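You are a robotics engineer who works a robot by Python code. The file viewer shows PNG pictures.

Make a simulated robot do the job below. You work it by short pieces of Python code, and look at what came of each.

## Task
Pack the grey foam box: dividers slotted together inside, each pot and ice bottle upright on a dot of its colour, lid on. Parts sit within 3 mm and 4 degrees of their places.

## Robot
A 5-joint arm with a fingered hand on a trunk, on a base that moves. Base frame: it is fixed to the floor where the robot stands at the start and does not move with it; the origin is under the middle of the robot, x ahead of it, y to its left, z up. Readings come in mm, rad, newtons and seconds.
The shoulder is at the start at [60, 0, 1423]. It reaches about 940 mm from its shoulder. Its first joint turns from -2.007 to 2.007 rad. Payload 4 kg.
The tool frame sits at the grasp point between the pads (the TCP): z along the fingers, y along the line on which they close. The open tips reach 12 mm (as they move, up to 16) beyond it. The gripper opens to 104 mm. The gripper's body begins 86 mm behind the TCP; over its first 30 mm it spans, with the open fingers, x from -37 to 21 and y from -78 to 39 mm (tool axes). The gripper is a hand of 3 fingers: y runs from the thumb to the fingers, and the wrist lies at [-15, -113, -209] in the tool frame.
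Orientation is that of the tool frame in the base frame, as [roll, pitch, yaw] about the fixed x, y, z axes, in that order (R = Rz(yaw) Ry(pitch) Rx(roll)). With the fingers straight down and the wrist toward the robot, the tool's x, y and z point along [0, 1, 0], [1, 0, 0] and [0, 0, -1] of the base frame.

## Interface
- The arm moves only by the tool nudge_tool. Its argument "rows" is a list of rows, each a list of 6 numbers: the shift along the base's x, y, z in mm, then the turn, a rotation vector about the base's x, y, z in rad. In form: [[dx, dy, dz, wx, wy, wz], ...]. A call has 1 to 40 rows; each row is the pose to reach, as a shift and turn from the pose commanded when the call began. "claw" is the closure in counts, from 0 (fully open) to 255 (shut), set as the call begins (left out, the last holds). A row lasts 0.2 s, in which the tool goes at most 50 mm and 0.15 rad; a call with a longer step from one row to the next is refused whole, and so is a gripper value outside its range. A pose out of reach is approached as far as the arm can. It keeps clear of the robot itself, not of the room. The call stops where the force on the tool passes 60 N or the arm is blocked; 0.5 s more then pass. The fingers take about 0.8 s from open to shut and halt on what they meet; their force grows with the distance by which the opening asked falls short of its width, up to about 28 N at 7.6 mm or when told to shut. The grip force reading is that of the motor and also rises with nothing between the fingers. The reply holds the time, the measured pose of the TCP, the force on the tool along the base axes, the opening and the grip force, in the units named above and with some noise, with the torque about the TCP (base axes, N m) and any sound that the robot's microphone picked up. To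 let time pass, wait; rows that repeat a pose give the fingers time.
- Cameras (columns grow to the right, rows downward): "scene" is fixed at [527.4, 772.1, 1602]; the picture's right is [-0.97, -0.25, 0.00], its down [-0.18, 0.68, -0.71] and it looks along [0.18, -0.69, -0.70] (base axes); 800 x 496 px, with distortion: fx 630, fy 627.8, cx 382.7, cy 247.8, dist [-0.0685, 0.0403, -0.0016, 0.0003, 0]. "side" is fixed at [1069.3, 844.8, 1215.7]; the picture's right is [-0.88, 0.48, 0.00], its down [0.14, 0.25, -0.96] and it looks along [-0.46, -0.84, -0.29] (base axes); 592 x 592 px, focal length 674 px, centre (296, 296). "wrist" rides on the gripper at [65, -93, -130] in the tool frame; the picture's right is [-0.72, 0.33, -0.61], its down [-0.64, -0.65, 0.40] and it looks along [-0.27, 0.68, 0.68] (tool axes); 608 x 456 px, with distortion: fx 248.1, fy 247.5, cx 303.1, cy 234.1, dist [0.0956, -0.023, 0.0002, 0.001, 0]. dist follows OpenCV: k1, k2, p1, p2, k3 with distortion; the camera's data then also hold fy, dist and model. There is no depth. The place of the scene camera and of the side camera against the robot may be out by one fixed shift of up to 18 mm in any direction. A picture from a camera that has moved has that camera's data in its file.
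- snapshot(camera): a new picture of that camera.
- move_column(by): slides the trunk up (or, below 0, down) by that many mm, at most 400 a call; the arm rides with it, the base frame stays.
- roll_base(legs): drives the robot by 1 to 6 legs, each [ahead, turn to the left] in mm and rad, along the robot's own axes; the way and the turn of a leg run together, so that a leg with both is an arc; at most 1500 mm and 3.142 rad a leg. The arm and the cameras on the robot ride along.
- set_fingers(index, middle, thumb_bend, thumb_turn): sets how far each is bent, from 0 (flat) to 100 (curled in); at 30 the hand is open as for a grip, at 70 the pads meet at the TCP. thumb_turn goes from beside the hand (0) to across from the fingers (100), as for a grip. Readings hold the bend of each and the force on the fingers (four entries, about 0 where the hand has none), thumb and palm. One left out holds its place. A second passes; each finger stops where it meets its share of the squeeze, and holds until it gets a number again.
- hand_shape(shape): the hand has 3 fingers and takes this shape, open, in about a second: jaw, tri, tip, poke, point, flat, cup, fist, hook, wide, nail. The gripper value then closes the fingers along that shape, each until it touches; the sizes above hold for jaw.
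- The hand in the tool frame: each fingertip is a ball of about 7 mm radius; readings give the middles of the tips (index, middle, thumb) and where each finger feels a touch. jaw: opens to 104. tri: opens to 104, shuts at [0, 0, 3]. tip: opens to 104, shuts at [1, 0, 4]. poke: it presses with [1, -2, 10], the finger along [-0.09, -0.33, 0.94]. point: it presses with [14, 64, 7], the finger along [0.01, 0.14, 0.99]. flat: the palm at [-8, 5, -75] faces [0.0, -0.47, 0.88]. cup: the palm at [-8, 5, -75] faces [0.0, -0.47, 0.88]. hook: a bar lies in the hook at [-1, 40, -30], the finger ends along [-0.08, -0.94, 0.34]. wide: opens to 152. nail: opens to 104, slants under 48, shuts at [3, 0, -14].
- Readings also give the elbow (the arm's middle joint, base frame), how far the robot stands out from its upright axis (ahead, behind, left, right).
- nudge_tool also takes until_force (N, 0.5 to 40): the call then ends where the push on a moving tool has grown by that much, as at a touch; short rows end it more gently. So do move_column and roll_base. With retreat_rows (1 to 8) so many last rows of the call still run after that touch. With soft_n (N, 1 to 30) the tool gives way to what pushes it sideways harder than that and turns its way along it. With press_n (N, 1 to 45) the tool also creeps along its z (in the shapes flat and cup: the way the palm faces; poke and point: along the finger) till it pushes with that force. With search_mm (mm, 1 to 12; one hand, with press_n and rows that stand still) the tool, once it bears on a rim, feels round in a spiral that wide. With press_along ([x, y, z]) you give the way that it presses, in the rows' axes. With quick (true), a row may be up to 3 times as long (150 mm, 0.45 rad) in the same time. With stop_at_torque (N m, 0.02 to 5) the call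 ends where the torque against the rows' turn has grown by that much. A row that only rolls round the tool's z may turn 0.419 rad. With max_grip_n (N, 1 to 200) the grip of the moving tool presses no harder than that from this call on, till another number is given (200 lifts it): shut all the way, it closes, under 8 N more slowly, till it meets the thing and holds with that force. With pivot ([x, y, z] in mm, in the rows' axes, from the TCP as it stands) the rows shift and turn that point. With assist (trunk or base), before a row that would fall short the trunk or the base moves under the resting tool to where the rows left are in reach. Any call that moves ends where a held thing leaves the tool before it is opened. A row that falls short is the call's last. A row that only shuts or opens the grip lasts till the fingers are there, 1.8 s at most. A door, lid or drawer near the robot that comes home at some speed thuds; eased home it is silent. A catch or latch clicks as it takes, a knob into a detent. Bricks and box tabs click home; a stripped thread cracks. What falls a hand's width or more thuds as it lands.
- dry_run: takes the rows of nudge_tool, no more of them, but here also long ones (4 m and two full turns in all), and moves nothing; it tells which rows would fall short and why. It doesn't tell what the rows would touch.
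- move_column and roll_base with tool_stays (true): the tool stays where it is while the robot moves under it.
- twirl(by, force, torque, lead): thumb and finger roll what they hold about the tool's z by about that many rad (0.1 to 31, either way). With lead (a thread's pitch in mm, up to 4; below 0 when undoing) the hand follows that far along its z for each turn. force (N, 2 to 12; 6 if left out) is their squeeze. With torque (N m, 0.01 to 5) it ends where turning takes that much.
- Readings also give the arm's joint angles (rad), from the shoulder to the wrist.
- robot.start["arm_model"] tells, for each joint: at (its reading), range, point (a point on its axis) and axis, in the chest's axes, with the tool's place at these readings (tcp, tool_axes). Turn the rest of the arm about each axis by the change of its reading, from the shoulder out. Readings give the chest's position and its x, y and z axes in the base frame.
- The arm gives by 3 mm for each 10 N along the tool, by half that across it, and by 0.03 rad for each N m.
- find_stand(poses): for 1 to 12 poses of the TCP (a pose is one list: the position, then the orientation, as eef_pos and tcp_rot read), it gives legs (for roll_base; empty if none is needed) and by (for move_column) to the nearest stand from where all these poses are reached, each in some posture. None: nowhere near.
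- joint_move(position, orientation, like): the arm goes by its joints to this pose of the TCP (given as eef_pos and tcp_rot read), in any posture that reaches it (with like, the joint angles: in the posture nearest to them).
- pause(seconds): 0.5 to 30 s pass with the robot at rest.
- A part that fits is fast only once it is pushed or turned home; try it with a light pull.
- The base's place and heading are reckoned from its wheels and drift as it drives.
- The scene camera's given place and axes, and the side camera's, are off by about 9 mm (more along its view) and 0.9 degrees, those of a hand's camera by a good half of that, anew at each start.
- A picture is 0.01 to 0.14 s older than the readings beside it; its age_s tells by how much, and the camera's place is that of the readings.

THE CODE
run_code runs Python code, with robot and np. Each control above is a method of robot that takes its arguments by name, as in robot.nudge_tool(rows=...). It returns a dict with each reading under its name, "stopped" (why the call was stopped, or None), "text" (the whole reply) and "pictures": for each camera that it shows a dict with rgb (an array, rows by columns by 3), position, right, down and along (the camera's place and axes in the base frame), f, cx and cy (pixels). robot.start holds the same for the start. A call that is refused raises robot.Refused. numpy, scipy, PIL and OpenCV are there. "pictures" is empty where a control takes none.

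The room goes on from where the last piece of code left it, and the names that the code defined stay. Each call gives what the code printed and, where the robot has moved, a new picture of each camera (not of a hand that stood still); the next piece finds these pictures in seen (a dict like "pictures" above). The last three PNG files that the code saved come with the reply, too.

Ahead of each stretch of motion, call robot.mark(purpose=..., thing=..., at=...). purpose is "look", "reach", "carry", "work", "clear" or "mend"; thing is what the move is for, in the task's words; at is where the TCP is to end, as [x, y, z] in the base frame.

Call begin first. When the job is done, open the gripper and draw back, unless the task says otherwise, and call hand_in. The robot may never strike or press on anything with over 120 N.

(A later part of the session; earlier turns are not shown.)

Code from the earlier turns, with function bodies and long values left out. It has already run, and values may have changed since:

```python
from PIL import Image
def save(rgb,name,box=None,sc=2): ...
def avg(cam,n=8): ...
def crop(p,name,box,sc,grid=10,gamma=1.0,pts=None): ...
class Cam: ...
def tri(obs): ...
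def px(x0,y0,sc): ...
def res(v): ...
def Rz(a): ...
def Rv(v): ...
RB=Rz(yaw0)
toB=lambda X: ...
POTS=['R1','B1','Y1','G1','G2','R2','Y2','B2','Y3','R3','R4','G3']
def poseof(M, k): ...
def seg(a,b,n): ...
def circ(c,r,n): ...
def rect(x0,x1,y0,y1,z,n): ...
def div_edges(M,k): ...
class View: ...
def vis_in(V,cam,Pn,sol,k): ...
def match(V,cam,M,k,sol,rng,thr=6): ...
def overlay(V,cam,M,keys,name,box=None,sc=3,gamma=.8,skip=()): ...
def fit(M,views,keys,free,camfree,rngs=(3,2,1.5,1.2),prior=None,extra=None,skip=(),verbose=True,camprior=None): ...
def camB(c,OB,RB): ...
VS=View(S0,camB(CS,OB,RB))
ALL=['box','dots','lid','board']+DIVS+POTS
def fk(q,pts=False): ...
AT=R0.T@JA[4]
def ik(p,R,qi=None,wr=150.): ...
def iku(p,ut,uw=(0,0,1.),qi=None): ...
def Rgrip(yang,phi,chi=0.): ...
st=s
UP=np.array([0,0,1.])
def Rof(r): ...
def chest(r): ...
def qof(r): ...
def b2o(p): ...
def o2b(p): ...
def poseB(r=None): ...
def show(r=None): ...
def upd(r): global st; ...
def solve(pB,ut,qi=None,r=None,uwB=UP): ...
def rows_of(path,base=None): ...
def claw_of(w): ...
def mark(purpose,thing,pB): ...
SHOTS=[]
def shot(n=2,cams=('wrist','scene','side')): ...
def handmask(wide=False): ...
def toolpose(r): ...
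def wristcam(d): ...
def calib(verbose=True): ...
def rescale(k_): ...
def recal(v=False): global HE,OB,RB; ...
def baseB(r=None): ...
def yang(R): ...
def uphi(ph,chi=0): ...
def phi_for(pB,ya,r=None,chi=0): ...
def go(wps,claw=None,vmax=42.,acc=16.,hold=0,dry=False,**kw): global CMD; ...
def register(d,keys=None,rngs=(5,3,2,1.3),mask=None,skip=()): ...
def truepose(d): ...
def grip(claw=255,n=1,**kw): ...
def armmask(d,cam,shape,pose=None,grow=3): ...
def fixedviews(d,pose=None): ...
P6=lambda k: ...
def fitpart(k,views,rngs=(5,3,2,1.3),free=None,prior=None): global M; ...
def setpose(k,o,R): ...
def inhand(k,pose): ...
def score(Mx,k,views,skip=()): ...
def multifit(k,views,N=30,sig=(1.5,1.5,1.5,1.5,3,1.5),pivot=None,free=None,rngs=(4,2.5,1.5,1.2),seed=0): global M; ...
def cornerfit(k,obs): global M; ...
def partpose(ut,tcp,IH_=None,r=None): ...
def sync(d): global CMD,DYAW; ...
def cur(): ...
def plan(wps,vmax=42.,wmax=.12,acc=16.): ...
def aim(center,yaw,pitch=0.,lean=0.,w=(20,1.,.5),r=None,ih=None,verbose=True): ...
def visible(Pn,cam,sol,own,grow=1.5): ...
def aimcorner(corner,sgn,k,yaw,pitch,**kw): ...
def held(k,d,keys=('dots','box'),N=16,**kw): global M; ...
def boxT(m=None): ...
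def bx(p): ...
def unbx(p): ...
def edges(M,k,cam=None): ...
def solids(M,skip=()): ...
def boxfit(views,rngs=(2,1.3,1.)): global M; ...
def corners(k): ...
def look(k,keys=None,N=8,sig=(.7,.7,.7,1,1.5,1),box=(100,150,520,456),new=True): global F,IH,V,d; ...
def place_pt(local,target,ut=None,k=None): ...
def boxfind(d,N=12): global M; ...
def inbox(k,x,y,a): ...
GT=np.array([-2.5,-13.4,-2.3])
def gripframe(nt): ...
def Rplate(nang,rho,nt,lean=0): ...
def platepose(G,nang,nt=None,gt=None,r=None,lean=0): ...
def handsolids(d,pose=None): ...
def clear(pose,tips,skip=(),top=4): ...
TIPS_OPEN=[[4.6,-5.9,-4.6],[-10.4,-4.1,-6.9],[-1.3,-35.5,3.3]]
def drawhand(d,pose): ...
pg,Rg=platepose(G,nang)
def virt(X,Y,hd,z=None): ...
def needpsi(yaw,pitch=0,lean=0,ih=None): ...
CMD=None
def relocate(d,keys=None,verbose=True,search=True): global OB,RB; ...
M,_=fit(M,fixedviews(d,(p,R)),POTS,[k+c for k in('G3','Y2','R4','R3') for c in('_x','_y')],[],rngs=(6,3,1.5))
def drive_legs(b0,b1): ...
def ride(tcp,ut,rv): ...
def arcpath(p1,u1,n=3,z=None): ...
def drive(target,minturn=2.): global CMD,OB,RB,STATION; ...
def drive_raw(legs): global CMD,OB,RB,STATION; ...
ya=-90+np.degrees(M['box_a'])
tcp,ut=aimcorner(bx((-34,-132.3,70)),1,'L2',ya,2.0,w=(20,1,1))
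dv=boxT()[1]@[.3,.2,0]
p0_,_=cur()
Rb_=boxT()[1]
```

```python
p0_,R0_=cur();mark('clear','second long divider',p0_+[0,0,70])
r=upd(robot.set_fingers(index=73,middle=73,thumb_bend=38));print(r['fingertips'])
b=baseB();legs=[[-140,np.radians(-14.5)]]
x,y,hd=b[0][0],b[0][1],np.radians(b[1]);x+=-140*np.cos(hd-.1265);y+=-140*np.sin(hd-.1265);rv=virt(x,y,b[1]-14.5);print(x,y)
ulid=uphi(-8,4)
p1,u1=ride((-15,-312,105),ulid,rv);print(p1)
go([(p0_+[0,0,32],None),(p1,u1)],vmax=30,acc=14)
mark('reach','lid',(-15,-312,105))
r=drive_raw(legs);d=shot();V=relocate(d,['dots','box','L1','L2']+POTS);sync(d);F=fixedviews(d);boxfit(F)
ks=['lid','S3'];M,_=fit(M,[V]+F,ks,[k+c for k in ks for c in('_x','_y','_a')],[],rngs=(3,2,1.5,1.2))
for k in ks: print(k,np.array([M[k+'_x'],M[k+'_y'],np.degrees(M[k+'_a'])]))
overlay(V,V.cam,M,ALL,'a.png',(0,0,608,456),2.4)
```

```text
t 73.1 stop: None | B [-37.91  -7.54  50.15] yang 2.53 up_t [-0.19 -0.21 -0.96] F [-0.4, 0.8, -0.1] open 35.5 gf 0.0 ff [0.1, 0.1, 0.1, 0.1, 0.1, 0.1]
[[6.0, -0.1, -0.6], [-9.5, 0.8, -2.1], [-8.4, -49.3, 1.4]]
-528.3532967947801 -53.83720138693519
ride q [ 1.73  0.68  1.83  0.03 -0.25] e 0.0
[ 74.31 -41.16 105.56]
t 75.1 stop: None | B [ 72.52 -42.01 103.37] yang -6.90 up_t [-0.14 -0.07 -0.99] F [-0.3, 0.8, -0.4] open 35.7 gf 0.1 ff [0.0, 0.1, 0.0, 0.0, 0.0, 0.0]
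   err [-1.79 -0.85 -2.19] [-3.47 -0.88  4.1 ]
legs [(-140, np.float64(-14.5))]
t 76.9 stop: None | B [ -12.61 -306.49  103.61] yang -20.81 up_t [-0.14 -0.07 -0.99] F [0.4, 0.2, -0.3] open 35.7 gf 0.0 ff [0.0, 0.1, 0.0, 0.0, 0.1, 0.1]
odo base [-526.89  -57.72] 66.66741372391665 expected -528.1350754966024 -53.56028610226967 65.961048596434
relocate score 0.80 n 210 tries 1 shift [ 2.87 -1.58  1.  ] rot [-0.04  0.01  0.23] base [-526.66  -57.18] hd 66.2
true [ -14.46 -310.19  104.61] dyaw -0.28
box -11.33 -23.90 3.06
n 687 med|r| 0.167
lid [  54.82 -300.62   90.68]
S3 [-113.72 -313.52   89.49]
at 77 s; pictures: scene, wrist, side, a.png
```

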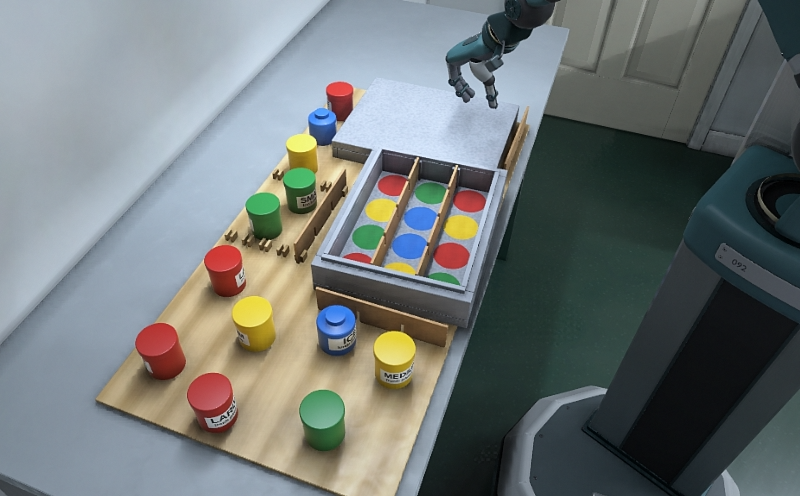

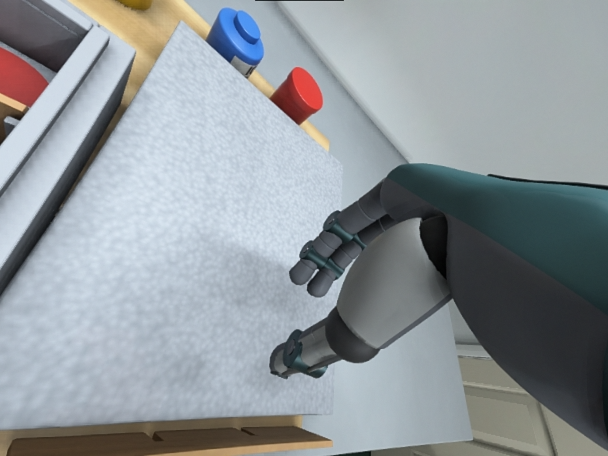

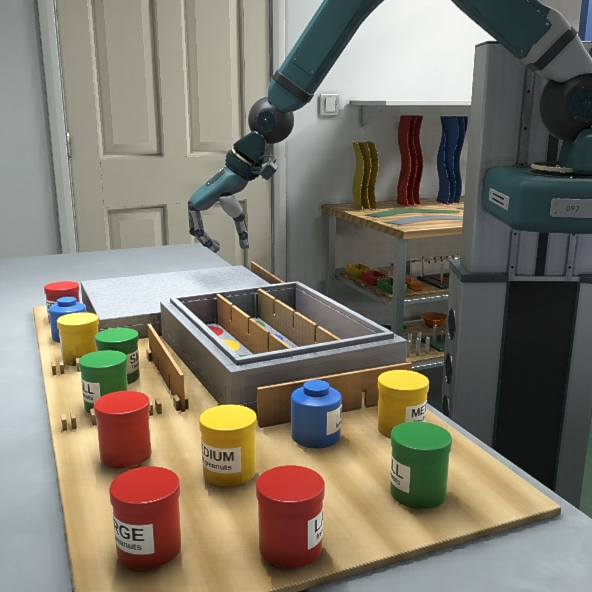

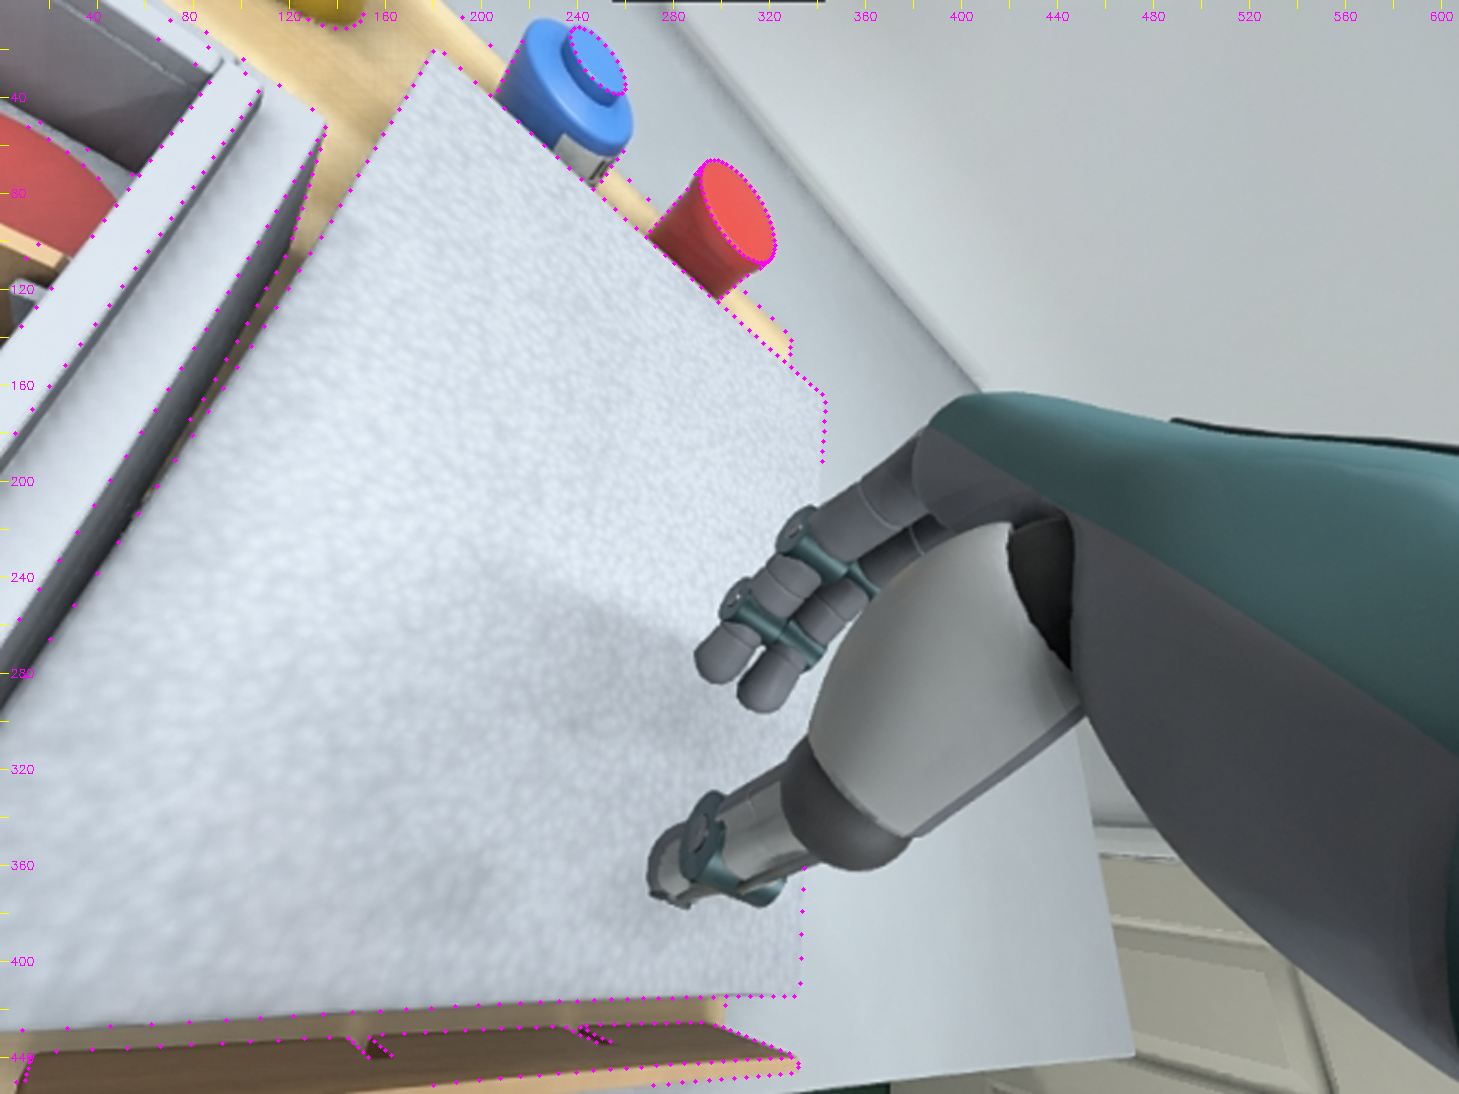

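```python
IH_L2=(np.array([-9.43,-1.56,36.4]),np.linalg.svd(np.array([[-0.97,-0.02,-0.23],[0.03,0.98,-0.21],[0.23,-0.21,-0.95]]))[0]@np.linalg.svd(np.array([[-0.97,-0.02,-0.23],[0.03,0.98,-0.21],[0.23,-0.21,-0.95]]))[2])
TI=np.array([4.6,-5.9,-4.6]);TM=np.array([-10.4,-4.1,-6.9]);TT=np.array([-1.,-15,4.])
def approach(k,nang,nt,along=0.,depth=6.,gap=1.2,r=None):
    "tool pose beside part k: nearest finger gap off its face, highest contact depth below its top, thumb at 'along'"
    nt=np.array(nt,float)/np.linalg.norm(nt);o,Rk=poseof(M,k);nv=Rz(np.radians(nang))[:,0];tv=Rk[:,0];G=o+UP*36
    for it in range(2):
        p,R=platepose(G,nang,nt,GT,r=r);W=np.array([TI,TM,TT])@R.T+p
        dn=9+gap-((W[:2]-o)@nv).min();dz=M['dh']+o[2]-depth-W[:,2].max();dt=along-(W[2]-o)@tv
        G=G+dn*nv+dz*UP+dt*tv;p=p+dn*nv+dz*UP+dt*tv
    W=np.array([TI,TM,TT])@R.T+p;print('  tips n',(W-o)@nv,'t',(W-o)@tv,'z',W[:,2],'up_t',R.T@UP);return p,R
def predict(R,bias=4.):
    "free-hanging in-hand rotation expected from an approach rotation"
    u=R.T@UP;n=IH_L2[1][:,1];u=u-(u@n)*n;u/=np.linalg.norm(u);u=Rv(n*np.radians(-bias))@u if 0 else u
    Rr=np.c_[np.cross(n,u),n,u];return Rr
def delta(Rr,lean=0,pitch=0):
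    a=Rv([np.radians(lean),0,0])@Rv([0,np.radians(pitch),0])@Rr.T@AT;return np.degrees(np.arctan2(a[1],a[0]))-90
print('L2 check',delta(predict(Rg)),delta(IH_L2[1]))
nang=np.degrees(M['S3_a'])-90;lid0=M['lid_x']
for nt in [(.1,.97,-.21),(0,.98,-.15),(-.05,.99,-.08)]:
    p,R=approach('S3',nang,nt);print('  delta after',[round(delta(predict(R),le),1) for le in(0,-4)])
    for sh in(16,22,28,34):
        M['lid_x']=lid0+sh;print('   ',sh,clear((p,R),TIPS_OPEN,top=2))
    M['lid_x']=lid0
```

```text
L2 check -30.485651513363727 -25.603383106154368
rho -20.0 tcp [-100.93 -313.99   30.78] q [ 1.8   0.75  2.03 -0.19 -0.61] e 0.00 res -0.00
rho -19.9 tcp [ -99.22 -313.96   31.54] q [ 1.8   0.75  2.03 -0.19 -0.61] e 0.00 res -0.00
  tips n [10.2  10.93 -1.02] t [ 6.22 -7.69  0.  ] z [35.53 41.82 30.68] up_t [-0.3  -0.17 -0.94]
  delta after [np.float64(-31.7), np.float64(-35.9)]
    16 [('lid', (-4.3, 20)), ('S3', (0.8, 0))]
    22 [('lid', (-2.0, 21)), ('S3', (0.8, 0))]
    28 [('S3', (0.8, 0)), ('lid', (1.2, 22))]
    34 [('S3', (0.8, 0)), ('lid', (3.9, 22))]
rho -23.1 tcp [-100.82 -313.03   31.06] q [ 1.79  0.75  2.09 -0.33 -0.73] e 0.00 res -0.00
rho -22.9 tcp [ -98.37 -312.06   30.89] q [ 1.79  0.75  2.09 -0.32 -0.73] e 0.00 res 0.00
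  tips n [10.2  12.33 -0.1 ] t [ 7.93 -5.1   0.  ] z [34.13 41.82 29.75] up_t [-0.39 -0.14 -0.91]
  delta after [np.float64(-39.4), np.float64(-43.7)]
    16 [('lid', (-5.4, 5)), ('S3', (0.8, 0))]
    22 [('lid', (-1.9, 21)), ('S3', (0.8, 0))]
    28 [('S3', (0.8, 0)), ('lid', (1.2, 21))]
    34 [('S3', (0.8, 0)), ('lid', (3.6, 22))]
rho -27.0 tcp [-100.68 -312.5    31.52] q [ 1.78  0.76  2.15 -0.49 -0.82] e 0.00 res -0.00
rho -26.7 tcp [ -97.76 -310.75   30.41] q [ 1.78  0.77  2.14 -0.48 -0.81] e 0.00 res -0.00
  tips n [10.2  12.93  0.73] t [ 9.09 -2.96 -0.  ] z [32.82 41.82 28.84] up_t [-0.48 -0.09 -0.87]
  delta after [np.float64(-45.4), np.float64(-49.5)]
    16 [('lid', (-6.1, 5)), ('S3', (0.8, 0))]
    22 [('lid', (-2.3, 6)), ('S3', (0.8, 0))]
    28 [('S3', (0.8, 0)), ('lid', (1.5, 21))]
    34 [('S3', (0.8, 0)), ('lid', (4.3, 22))]
at 77 s; pictures: none, as the robot has not moved
```

```python
def tcp_for(pt_tool,target,ut):
    p,R=cur();tcp=np.array(target)-R@pt_tool
    for i in range(4):
        a,b,q,e=solve(tcp,ut,qof(st));tcp=np.array(target)-RB.T@b@pt_tool
    return tcp
TH=np.array(st['fingertips'][2]);ul=uphi(0,-7);lidtop=M['lid_h']
t0=tcp_for(TH,(-45,-292,lidtop+8+7),ul);t1=tcp_for(TH,(-45,-292,lidtop+8-6),ul)
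mark('reach','lid',t1+[0,0,5])
go([(t0,ul)],vmax=22,acc=12)
r=go([(t1,ul)],vmax=3,acc=3,until_force=5)
print(r['text'].split('\n')[-1],r.get('touch'),r['fingertips'])
p,R=poseB();print(np.array(r['fingertips'])@R.T+p)
```

```text
t 78.3 stop: None | B [   0.03 -312.44   60.92] yang -33.15 up_t [-0.    0.12 -0.99] F [0.3, 0.1, 0.2] open 35.7 gf 0.0 ff [0.1, 0.1, 0.0, 0.1, 0.0, 0.1]
   err [-0.42 -0.88 -0.33] [-0.62 -0.01 -1.72]
t 79.8 stop: stopped in row 5: the force on the tool changed by as much as was asked; the commanded pose now lies on the row's line, as far along as the tool got | B [   0.7  -313.45   54.42] yang -33.04 up_t [-0.    0.12 -0.99] F [-0.2, -0.5, 1.7] open 34.5 gf 1.1 ff [0.0, 0.1, 0.0, 0.1, 2.1, 0.2]
   err [ 0.25 -1.89  6.17] [ 1.56  3.34 -0.74]
stopped in row 5: the force on the tool changed by as much as was asked; the commanded pose now lies on the row's line, as far along as the tool got [None, None, [-2.9, -54.9, 10.2]] [[6.0, -0.1, -0.6], [-9.5, 0.8, -2.1], [-6.7, -48.2, 2.4]]
[[   3.83 -308.32   55.01]
 [  -4.02 -321.71   56.61]
 [ -42.84 -293.12   46.35]]
at 80 s; pictures: scene, wrist, side
```

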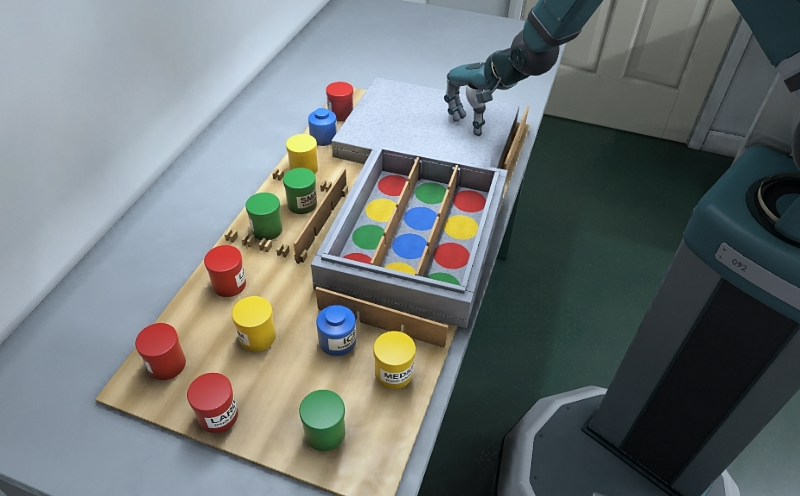

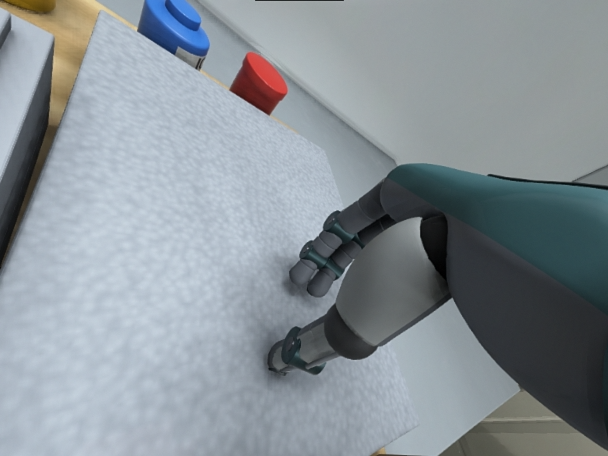

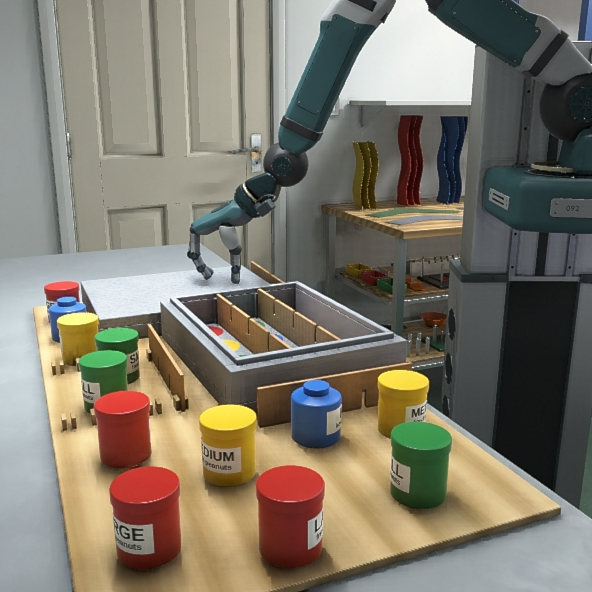

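```python
p0_,_=cur();mark('work','lid',p0_+[33,0,-2])
r=go([(p0_+[0,0,-2],None),(p0_+[34,0,-2],None)],vmax=7,acc=4);print(r.get('touch'),r['fingertips'])
d=shot()
def findobj(k,views,free,N=12,sig=None,thr=.7,rngs=(6,4,2.5,1.5),guesses=()):
    global M
    rs=np.random.RandomState(0);M0=dict(M);res=[];sig=sig or [.02 if f.endswith('_a') else 4 for f in free]
    for i in range(N+len(guesses)):
        m=dict(M0)
        if i<len(guesses):
            for f,z in zip(free,guesses[i]): m[f]+=z
        else:
            for f,z in zip(free,rs.randn(len(free))*sig*(i>len(guesses))): m[f]+=z
        try: m,_=fit(m,views,[k],free,[],rngs=rngs,verbose=False)
        except Exception: continue
        sc=score(m,k,views);res.append((sc[1]/max(sc[2],1),sc[2],m))
        if res[-1][0]>thr and i>=len(guesses)-1: break
    sc,n,M=max(res,key=lambda c:c[0]);print(k,'score %.2f n %d'%(sc,n),np.array([M[f]*(57.3 if f.endswith(('_a','_rx','_ry')) else 1) for f in free]))
F=fixedviews(d,poseB());V=View(d['wrist'],wristcam(d),handmask(True))
findobj('lid',F,['lid_x','lid_y','lid_a'],guesses=[(x,0,0) for x in(0,8,16,24,32)])
for k in('R1','B1'): findobj(k,F,[k+'_x',k+'_y'],guesses=[(x,0) for x in(0,8,16)])
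overlay(F[0],VS.cam,M,ALL,'b.png',(280,60,550,260),5)
```

```text
t 81.7 stop: None | B [  34.25 -311.1    55.56] yang -31.57 up_t [ 0.    0.11 -0.99] F [-1.2, 1.2, 8.1] open 31.0 gf 4.1 ff [0.0, 0.0, 0.0, 0.1, 7.7, 0.0]
   err [-0.45  2.35  3.13] [ 7.23  6.11 -3.03]
[None, None, [2.9, -51.8, 12.0]] [[6.0, -0.1, -0.6], [-9.5, 0.8, -2.1], [-1.3, -44.4, 4.0]]
lid score 0.87 n 264 [  54.75 -300.38   90.79]
R1 score 0.89 n 136 [ 247.99 -314.77]
B1 score 0.84 n 79 [ 247.03 -228.16]
at 82 s; pictures: scene, wrist, side, b.png
```

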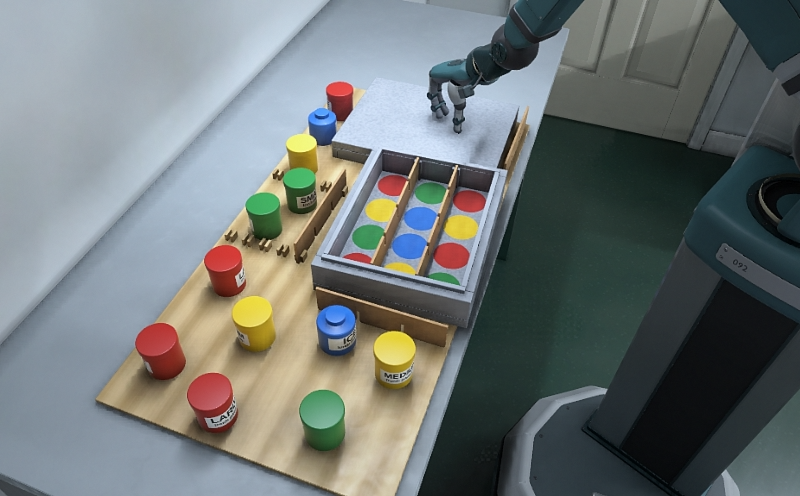

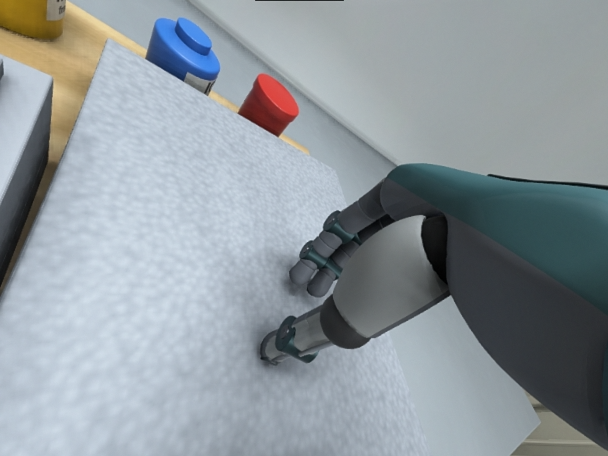

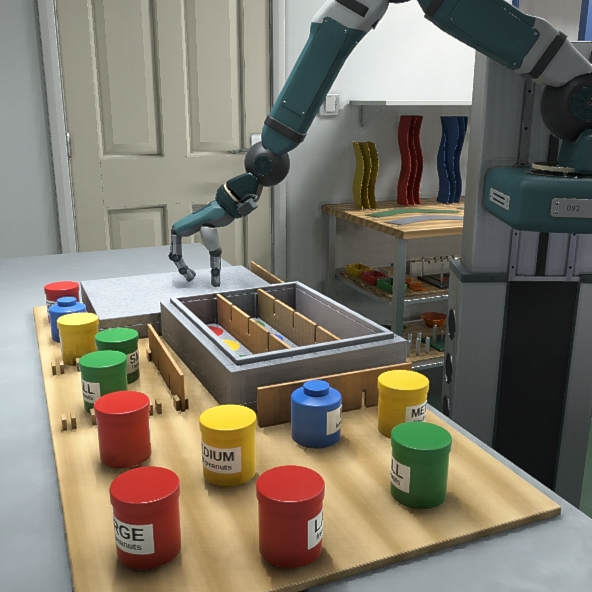

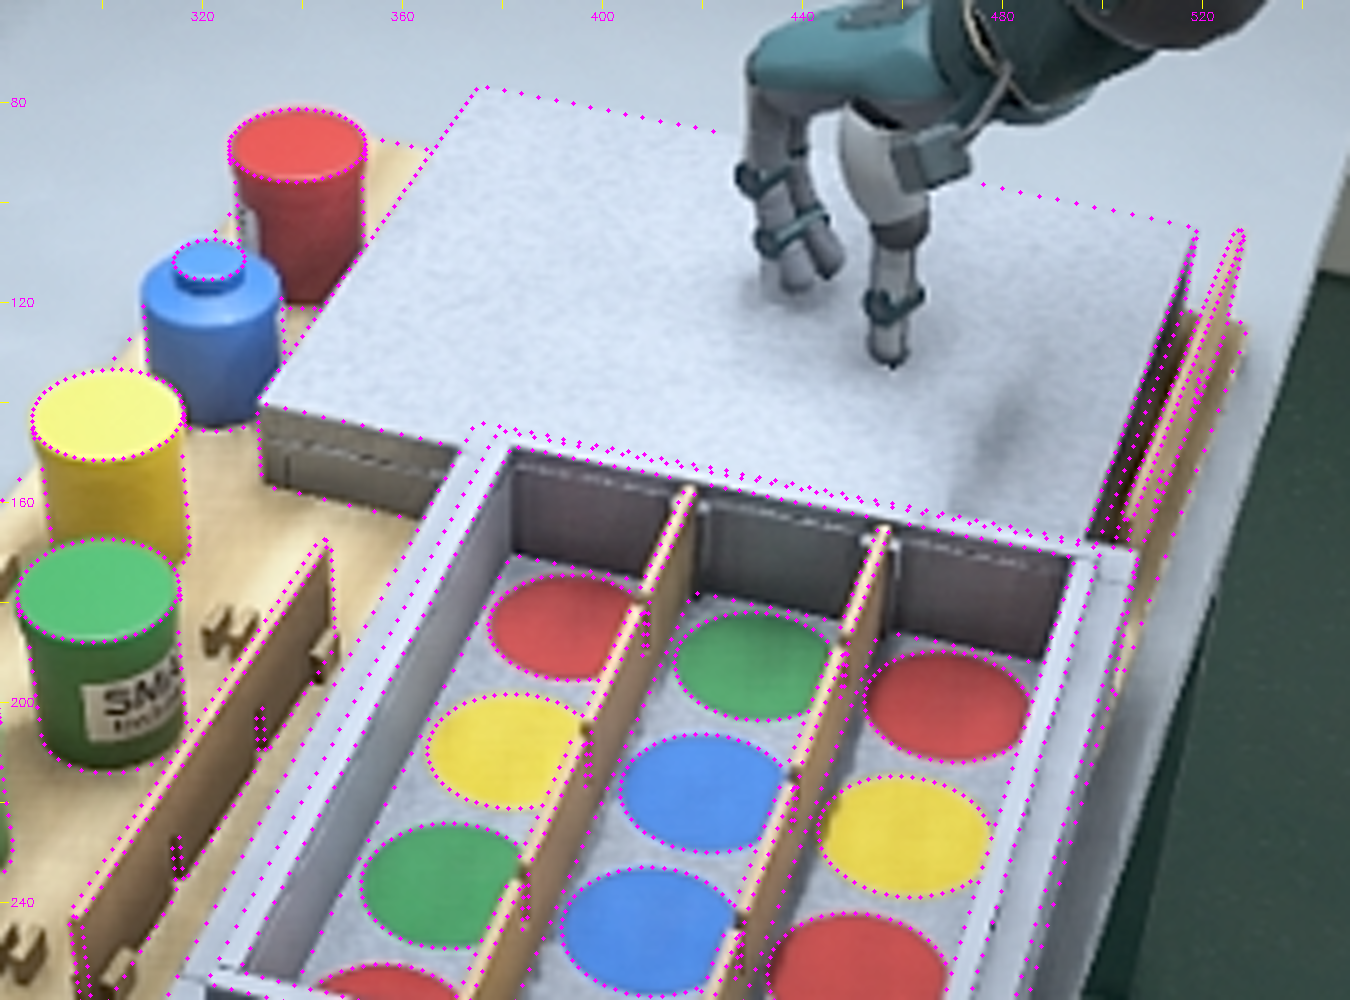

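```python
p0_,_=cur();mark('mend','lid',p0_+[0,0,0]);ul=uphi(0,9)
go([(p0_+[4,-3,14],uphi(0,1))],vmax=14,acc=12)
r=upd(robot.set_fingers(index=88,middle=88,thumb_bend=25));print(r['fingertips'])
TH=np.array(st['fingertips'][2])
t0=tcp_for(TH,(-25,-292,lidtop+8+4),ul);t1=tcp_for(TH,(-25,-292,lidtop+8-8),ul)
a,b,q,e=solve(t0,ul,qof(st));print(np.array(st['fingertips'])@(RB.T@b).T+t0,clear((t0+[0,0,-6],RB.T@b),st['fingertips']))
```

```text
t 82.8 stop: None | B [  38.76 -315.95   67.46] yang -31.44 up_t [-0. -0. -1.] F [-0.1, 0.8, -0.6] open 35.5 gf 0.1 ff [0.0, 0.1, 0.1, 0.1, 0.0, 0.1]
   err [ 0.51 -1.84 -2.09] [ -9.87 -11.32  -3.05]
t 84.1 stop: None | B [  38.6  -316.17   66.96] yang -31.44 up_t [-0. -0. -1.] F [0.4, 1.7, -0.2] open 37.6 gf 0.0 ff [0.0, 0.1, 0.0, 0.0, 0.1, 0.1]
[[4.0, -13.6, -17.9], [-8.5, -15.6, -28.0], [-10.5, -62.2, -0.9]]
[[  25.74 -306.24   60.04]
 [  18.84 -316.67   70.33]
 [ -25.   -292.     50.85]] [('lid', (-2.3, 32)), ('board', (36.6, 32)), ('S3', (78.1, 32)), ('box', (105.0, 32))]
at 84 s; pictures: scene, wrist, side
```

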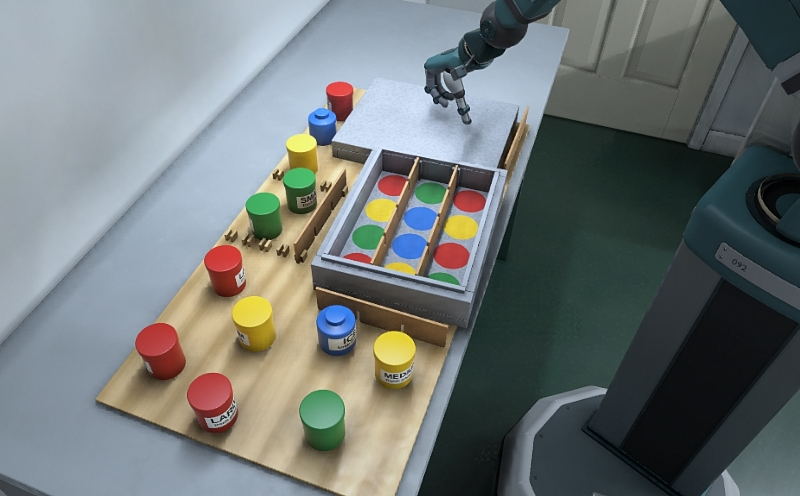

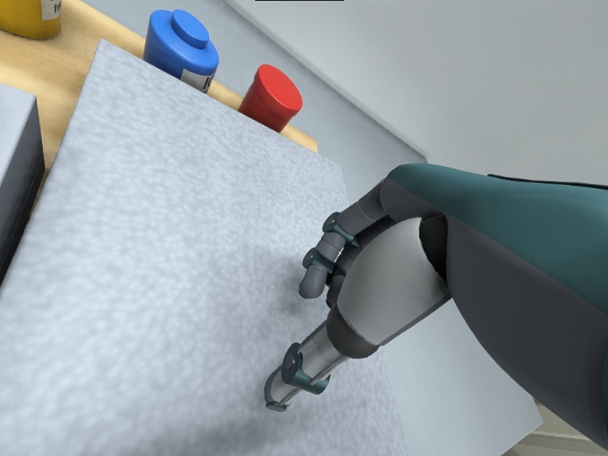

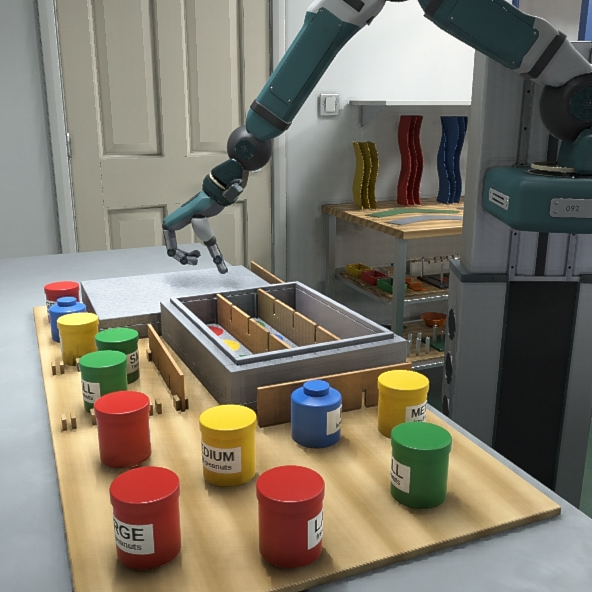

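```python
ul=uphi(0,6);t0=tcp_for(TH,(-22,-292,lidtop+8+3),ul);t1=tcp_for(TH,(-22,-292,lidtop+8-9),ul)
mark('work','lid',t1+[34,0,5])
r=go([(t0,ul),(t1,ul)],vmax=4,acc=3,until_force=5);print(r.get('touch'),r['fingertips'])
tc=np.array(r['touch'][2])-r['fingertips'][2];print(tc,np.linalg.norm(tc))
if np.linalg.norm(tc)<9.3:
    p0_,_=cur();r=go([(p0_+[1,0,-1.5],None),(p0_+[35,0,-1.5],None)],vmax=7,acc=4);print(r.get('touch'),r['fingertips'])
d=shot();F=fixedviews(d,poseB())
findobj('lid',F,['lid_x','lid_y','lid_a'],guesses=[(x,0,0) for x in(0,8,16,24,32)])
for k in('R1','B1'): findobj(k,F,[k+'_x',k+'_y'],guesses=[(x,0) for x in(0,8,16)])
overlay(F[0],VS.cam,M,ALL,'b.png',(280,60,550,260),5)
```

```text
t 86.8 stop: stopped in row 11: the force on the tool changed by as much as was asked; the commanded pose now lies on the row's line, as far along as the tool got | B [  36.03 -315.78   38.96] yang -31.39 up_t [-0.   -0.11 -0.99] F [-0.8, 1.7, 4.0] open 40.4 gf 2.9 ff [0.0, 0.0, 0.0, 0.0, 5.4, 0.0]
   err [-0.12 -0.47  8.51] [3.34 8.42 1.93]
[None, None, [-17.4, -55.1, 4.6]] [[3.6, -17.0, -33.6], [-8.7, -13.8, -34.8], [-17.0, -54.9, -0.3]]
[-0.4 -0.2  4.9] 4.920365840057017
t 88.8 stop: None | B [  72.02 -316.59   35.4 ] yang -29.94 up_t [ 0.   -0.12 -0.99] F [-2.0, 0.5, 3.0] open 42.9 gf 1.2 ff [0.0, 0.0, 0.1, 0.0, 3.2, 0.1]
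   err [ 0.99 -0.81 -2.06] [ 3.57  0.24 -2.01]
[None, None, [-21.3, -56.4, 4.8]] [[3.6, -17.0, -33.6], [-8.7, -13.8, -34.8], [-21.5, -58.4, -2.8]]
lid score 0.84 n 218 [  70.66 -309.46   91.52]
R1 score 0.89 n 128 [ 251.61 -314.09]
B1 score 0.85 n 73 [ 249.35 -227.66]
at 89 s; pictures: scene, wrist, side, b.png
```

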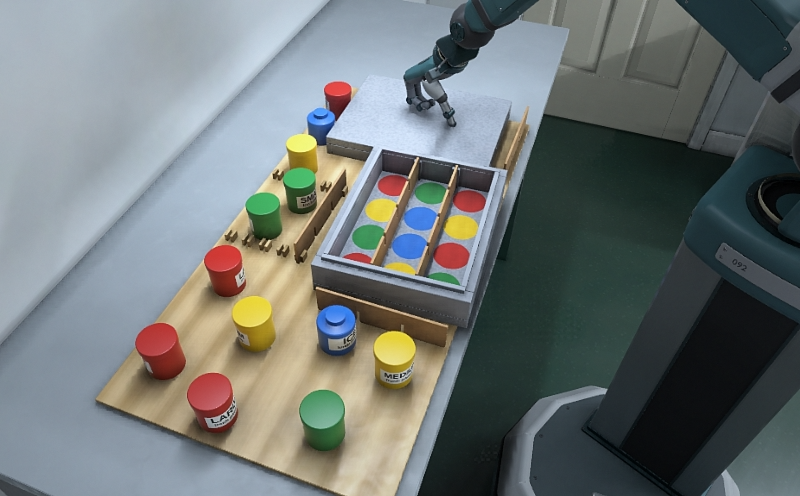

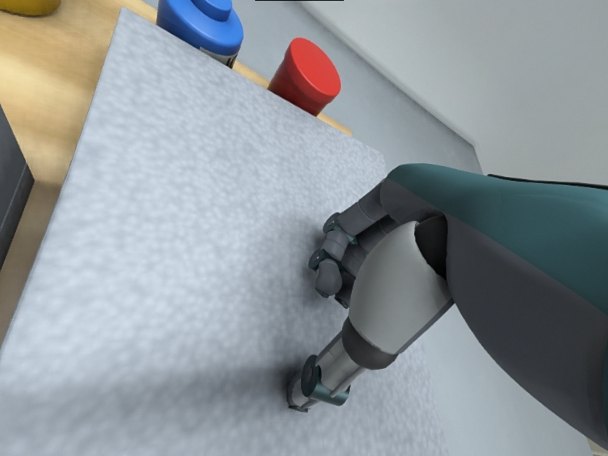

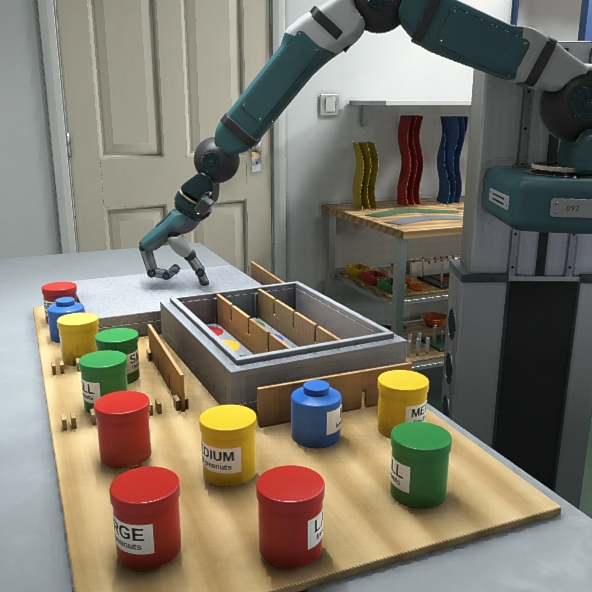

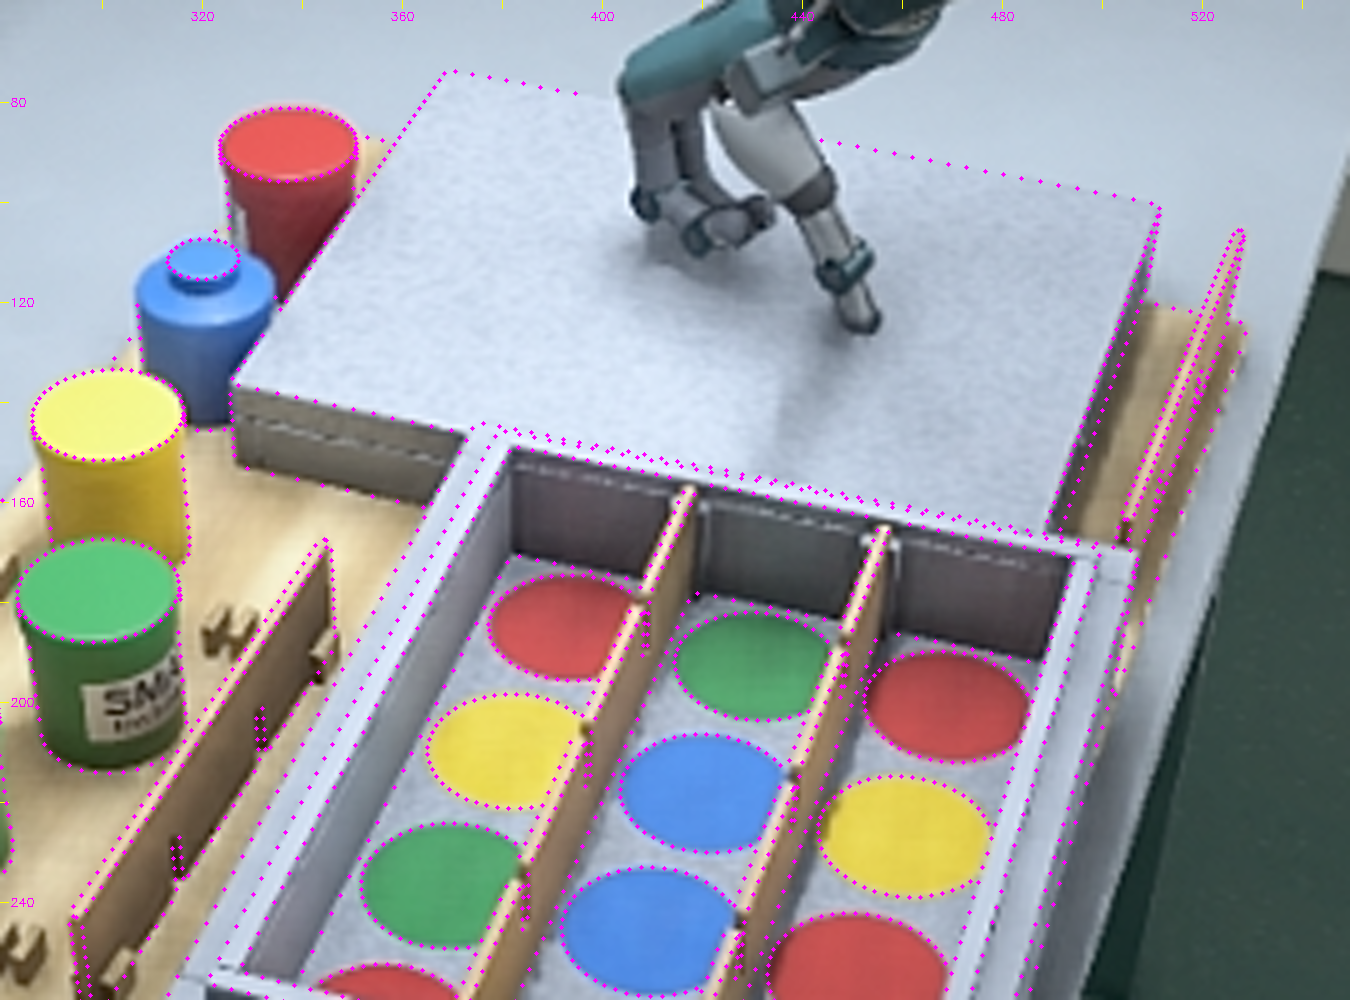

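```python
import inspect
d=shot()
Image.fromarray(np.asarray(d['scene']['rgb']).astype(np.uint8)).resize((1600,992),Image.BICUBIC).save('a.png')
Image.fromarray(np.asarray(d['wrist']['rgb']).astype(np.uint8)).resize((1216,912),Image.BICUBIC).save('b.png')
Image.fromarray(np.asarray(d['side']['rgb']).astype(np.uint8)).resize((1184,1184),Image.BICUBIC).save('c.png')
print(poseB(), baseB(), CMD)
```

```text
(array([  72.02, -316.59,   35.4 ]), array([[ 0.5 ,  0.86, -0.1 ],
       [ 0.87, -0.5 ,  0.06],
       [ 0.  , -0.12, -0.99]])) (array([-527.9 ,  -56.36,  348.05]), np.float64(66.17208276829467), array([-503.66,   -1.48,  348.07])) None
at 89 s; pictures: a.png, b.png, c.png
```

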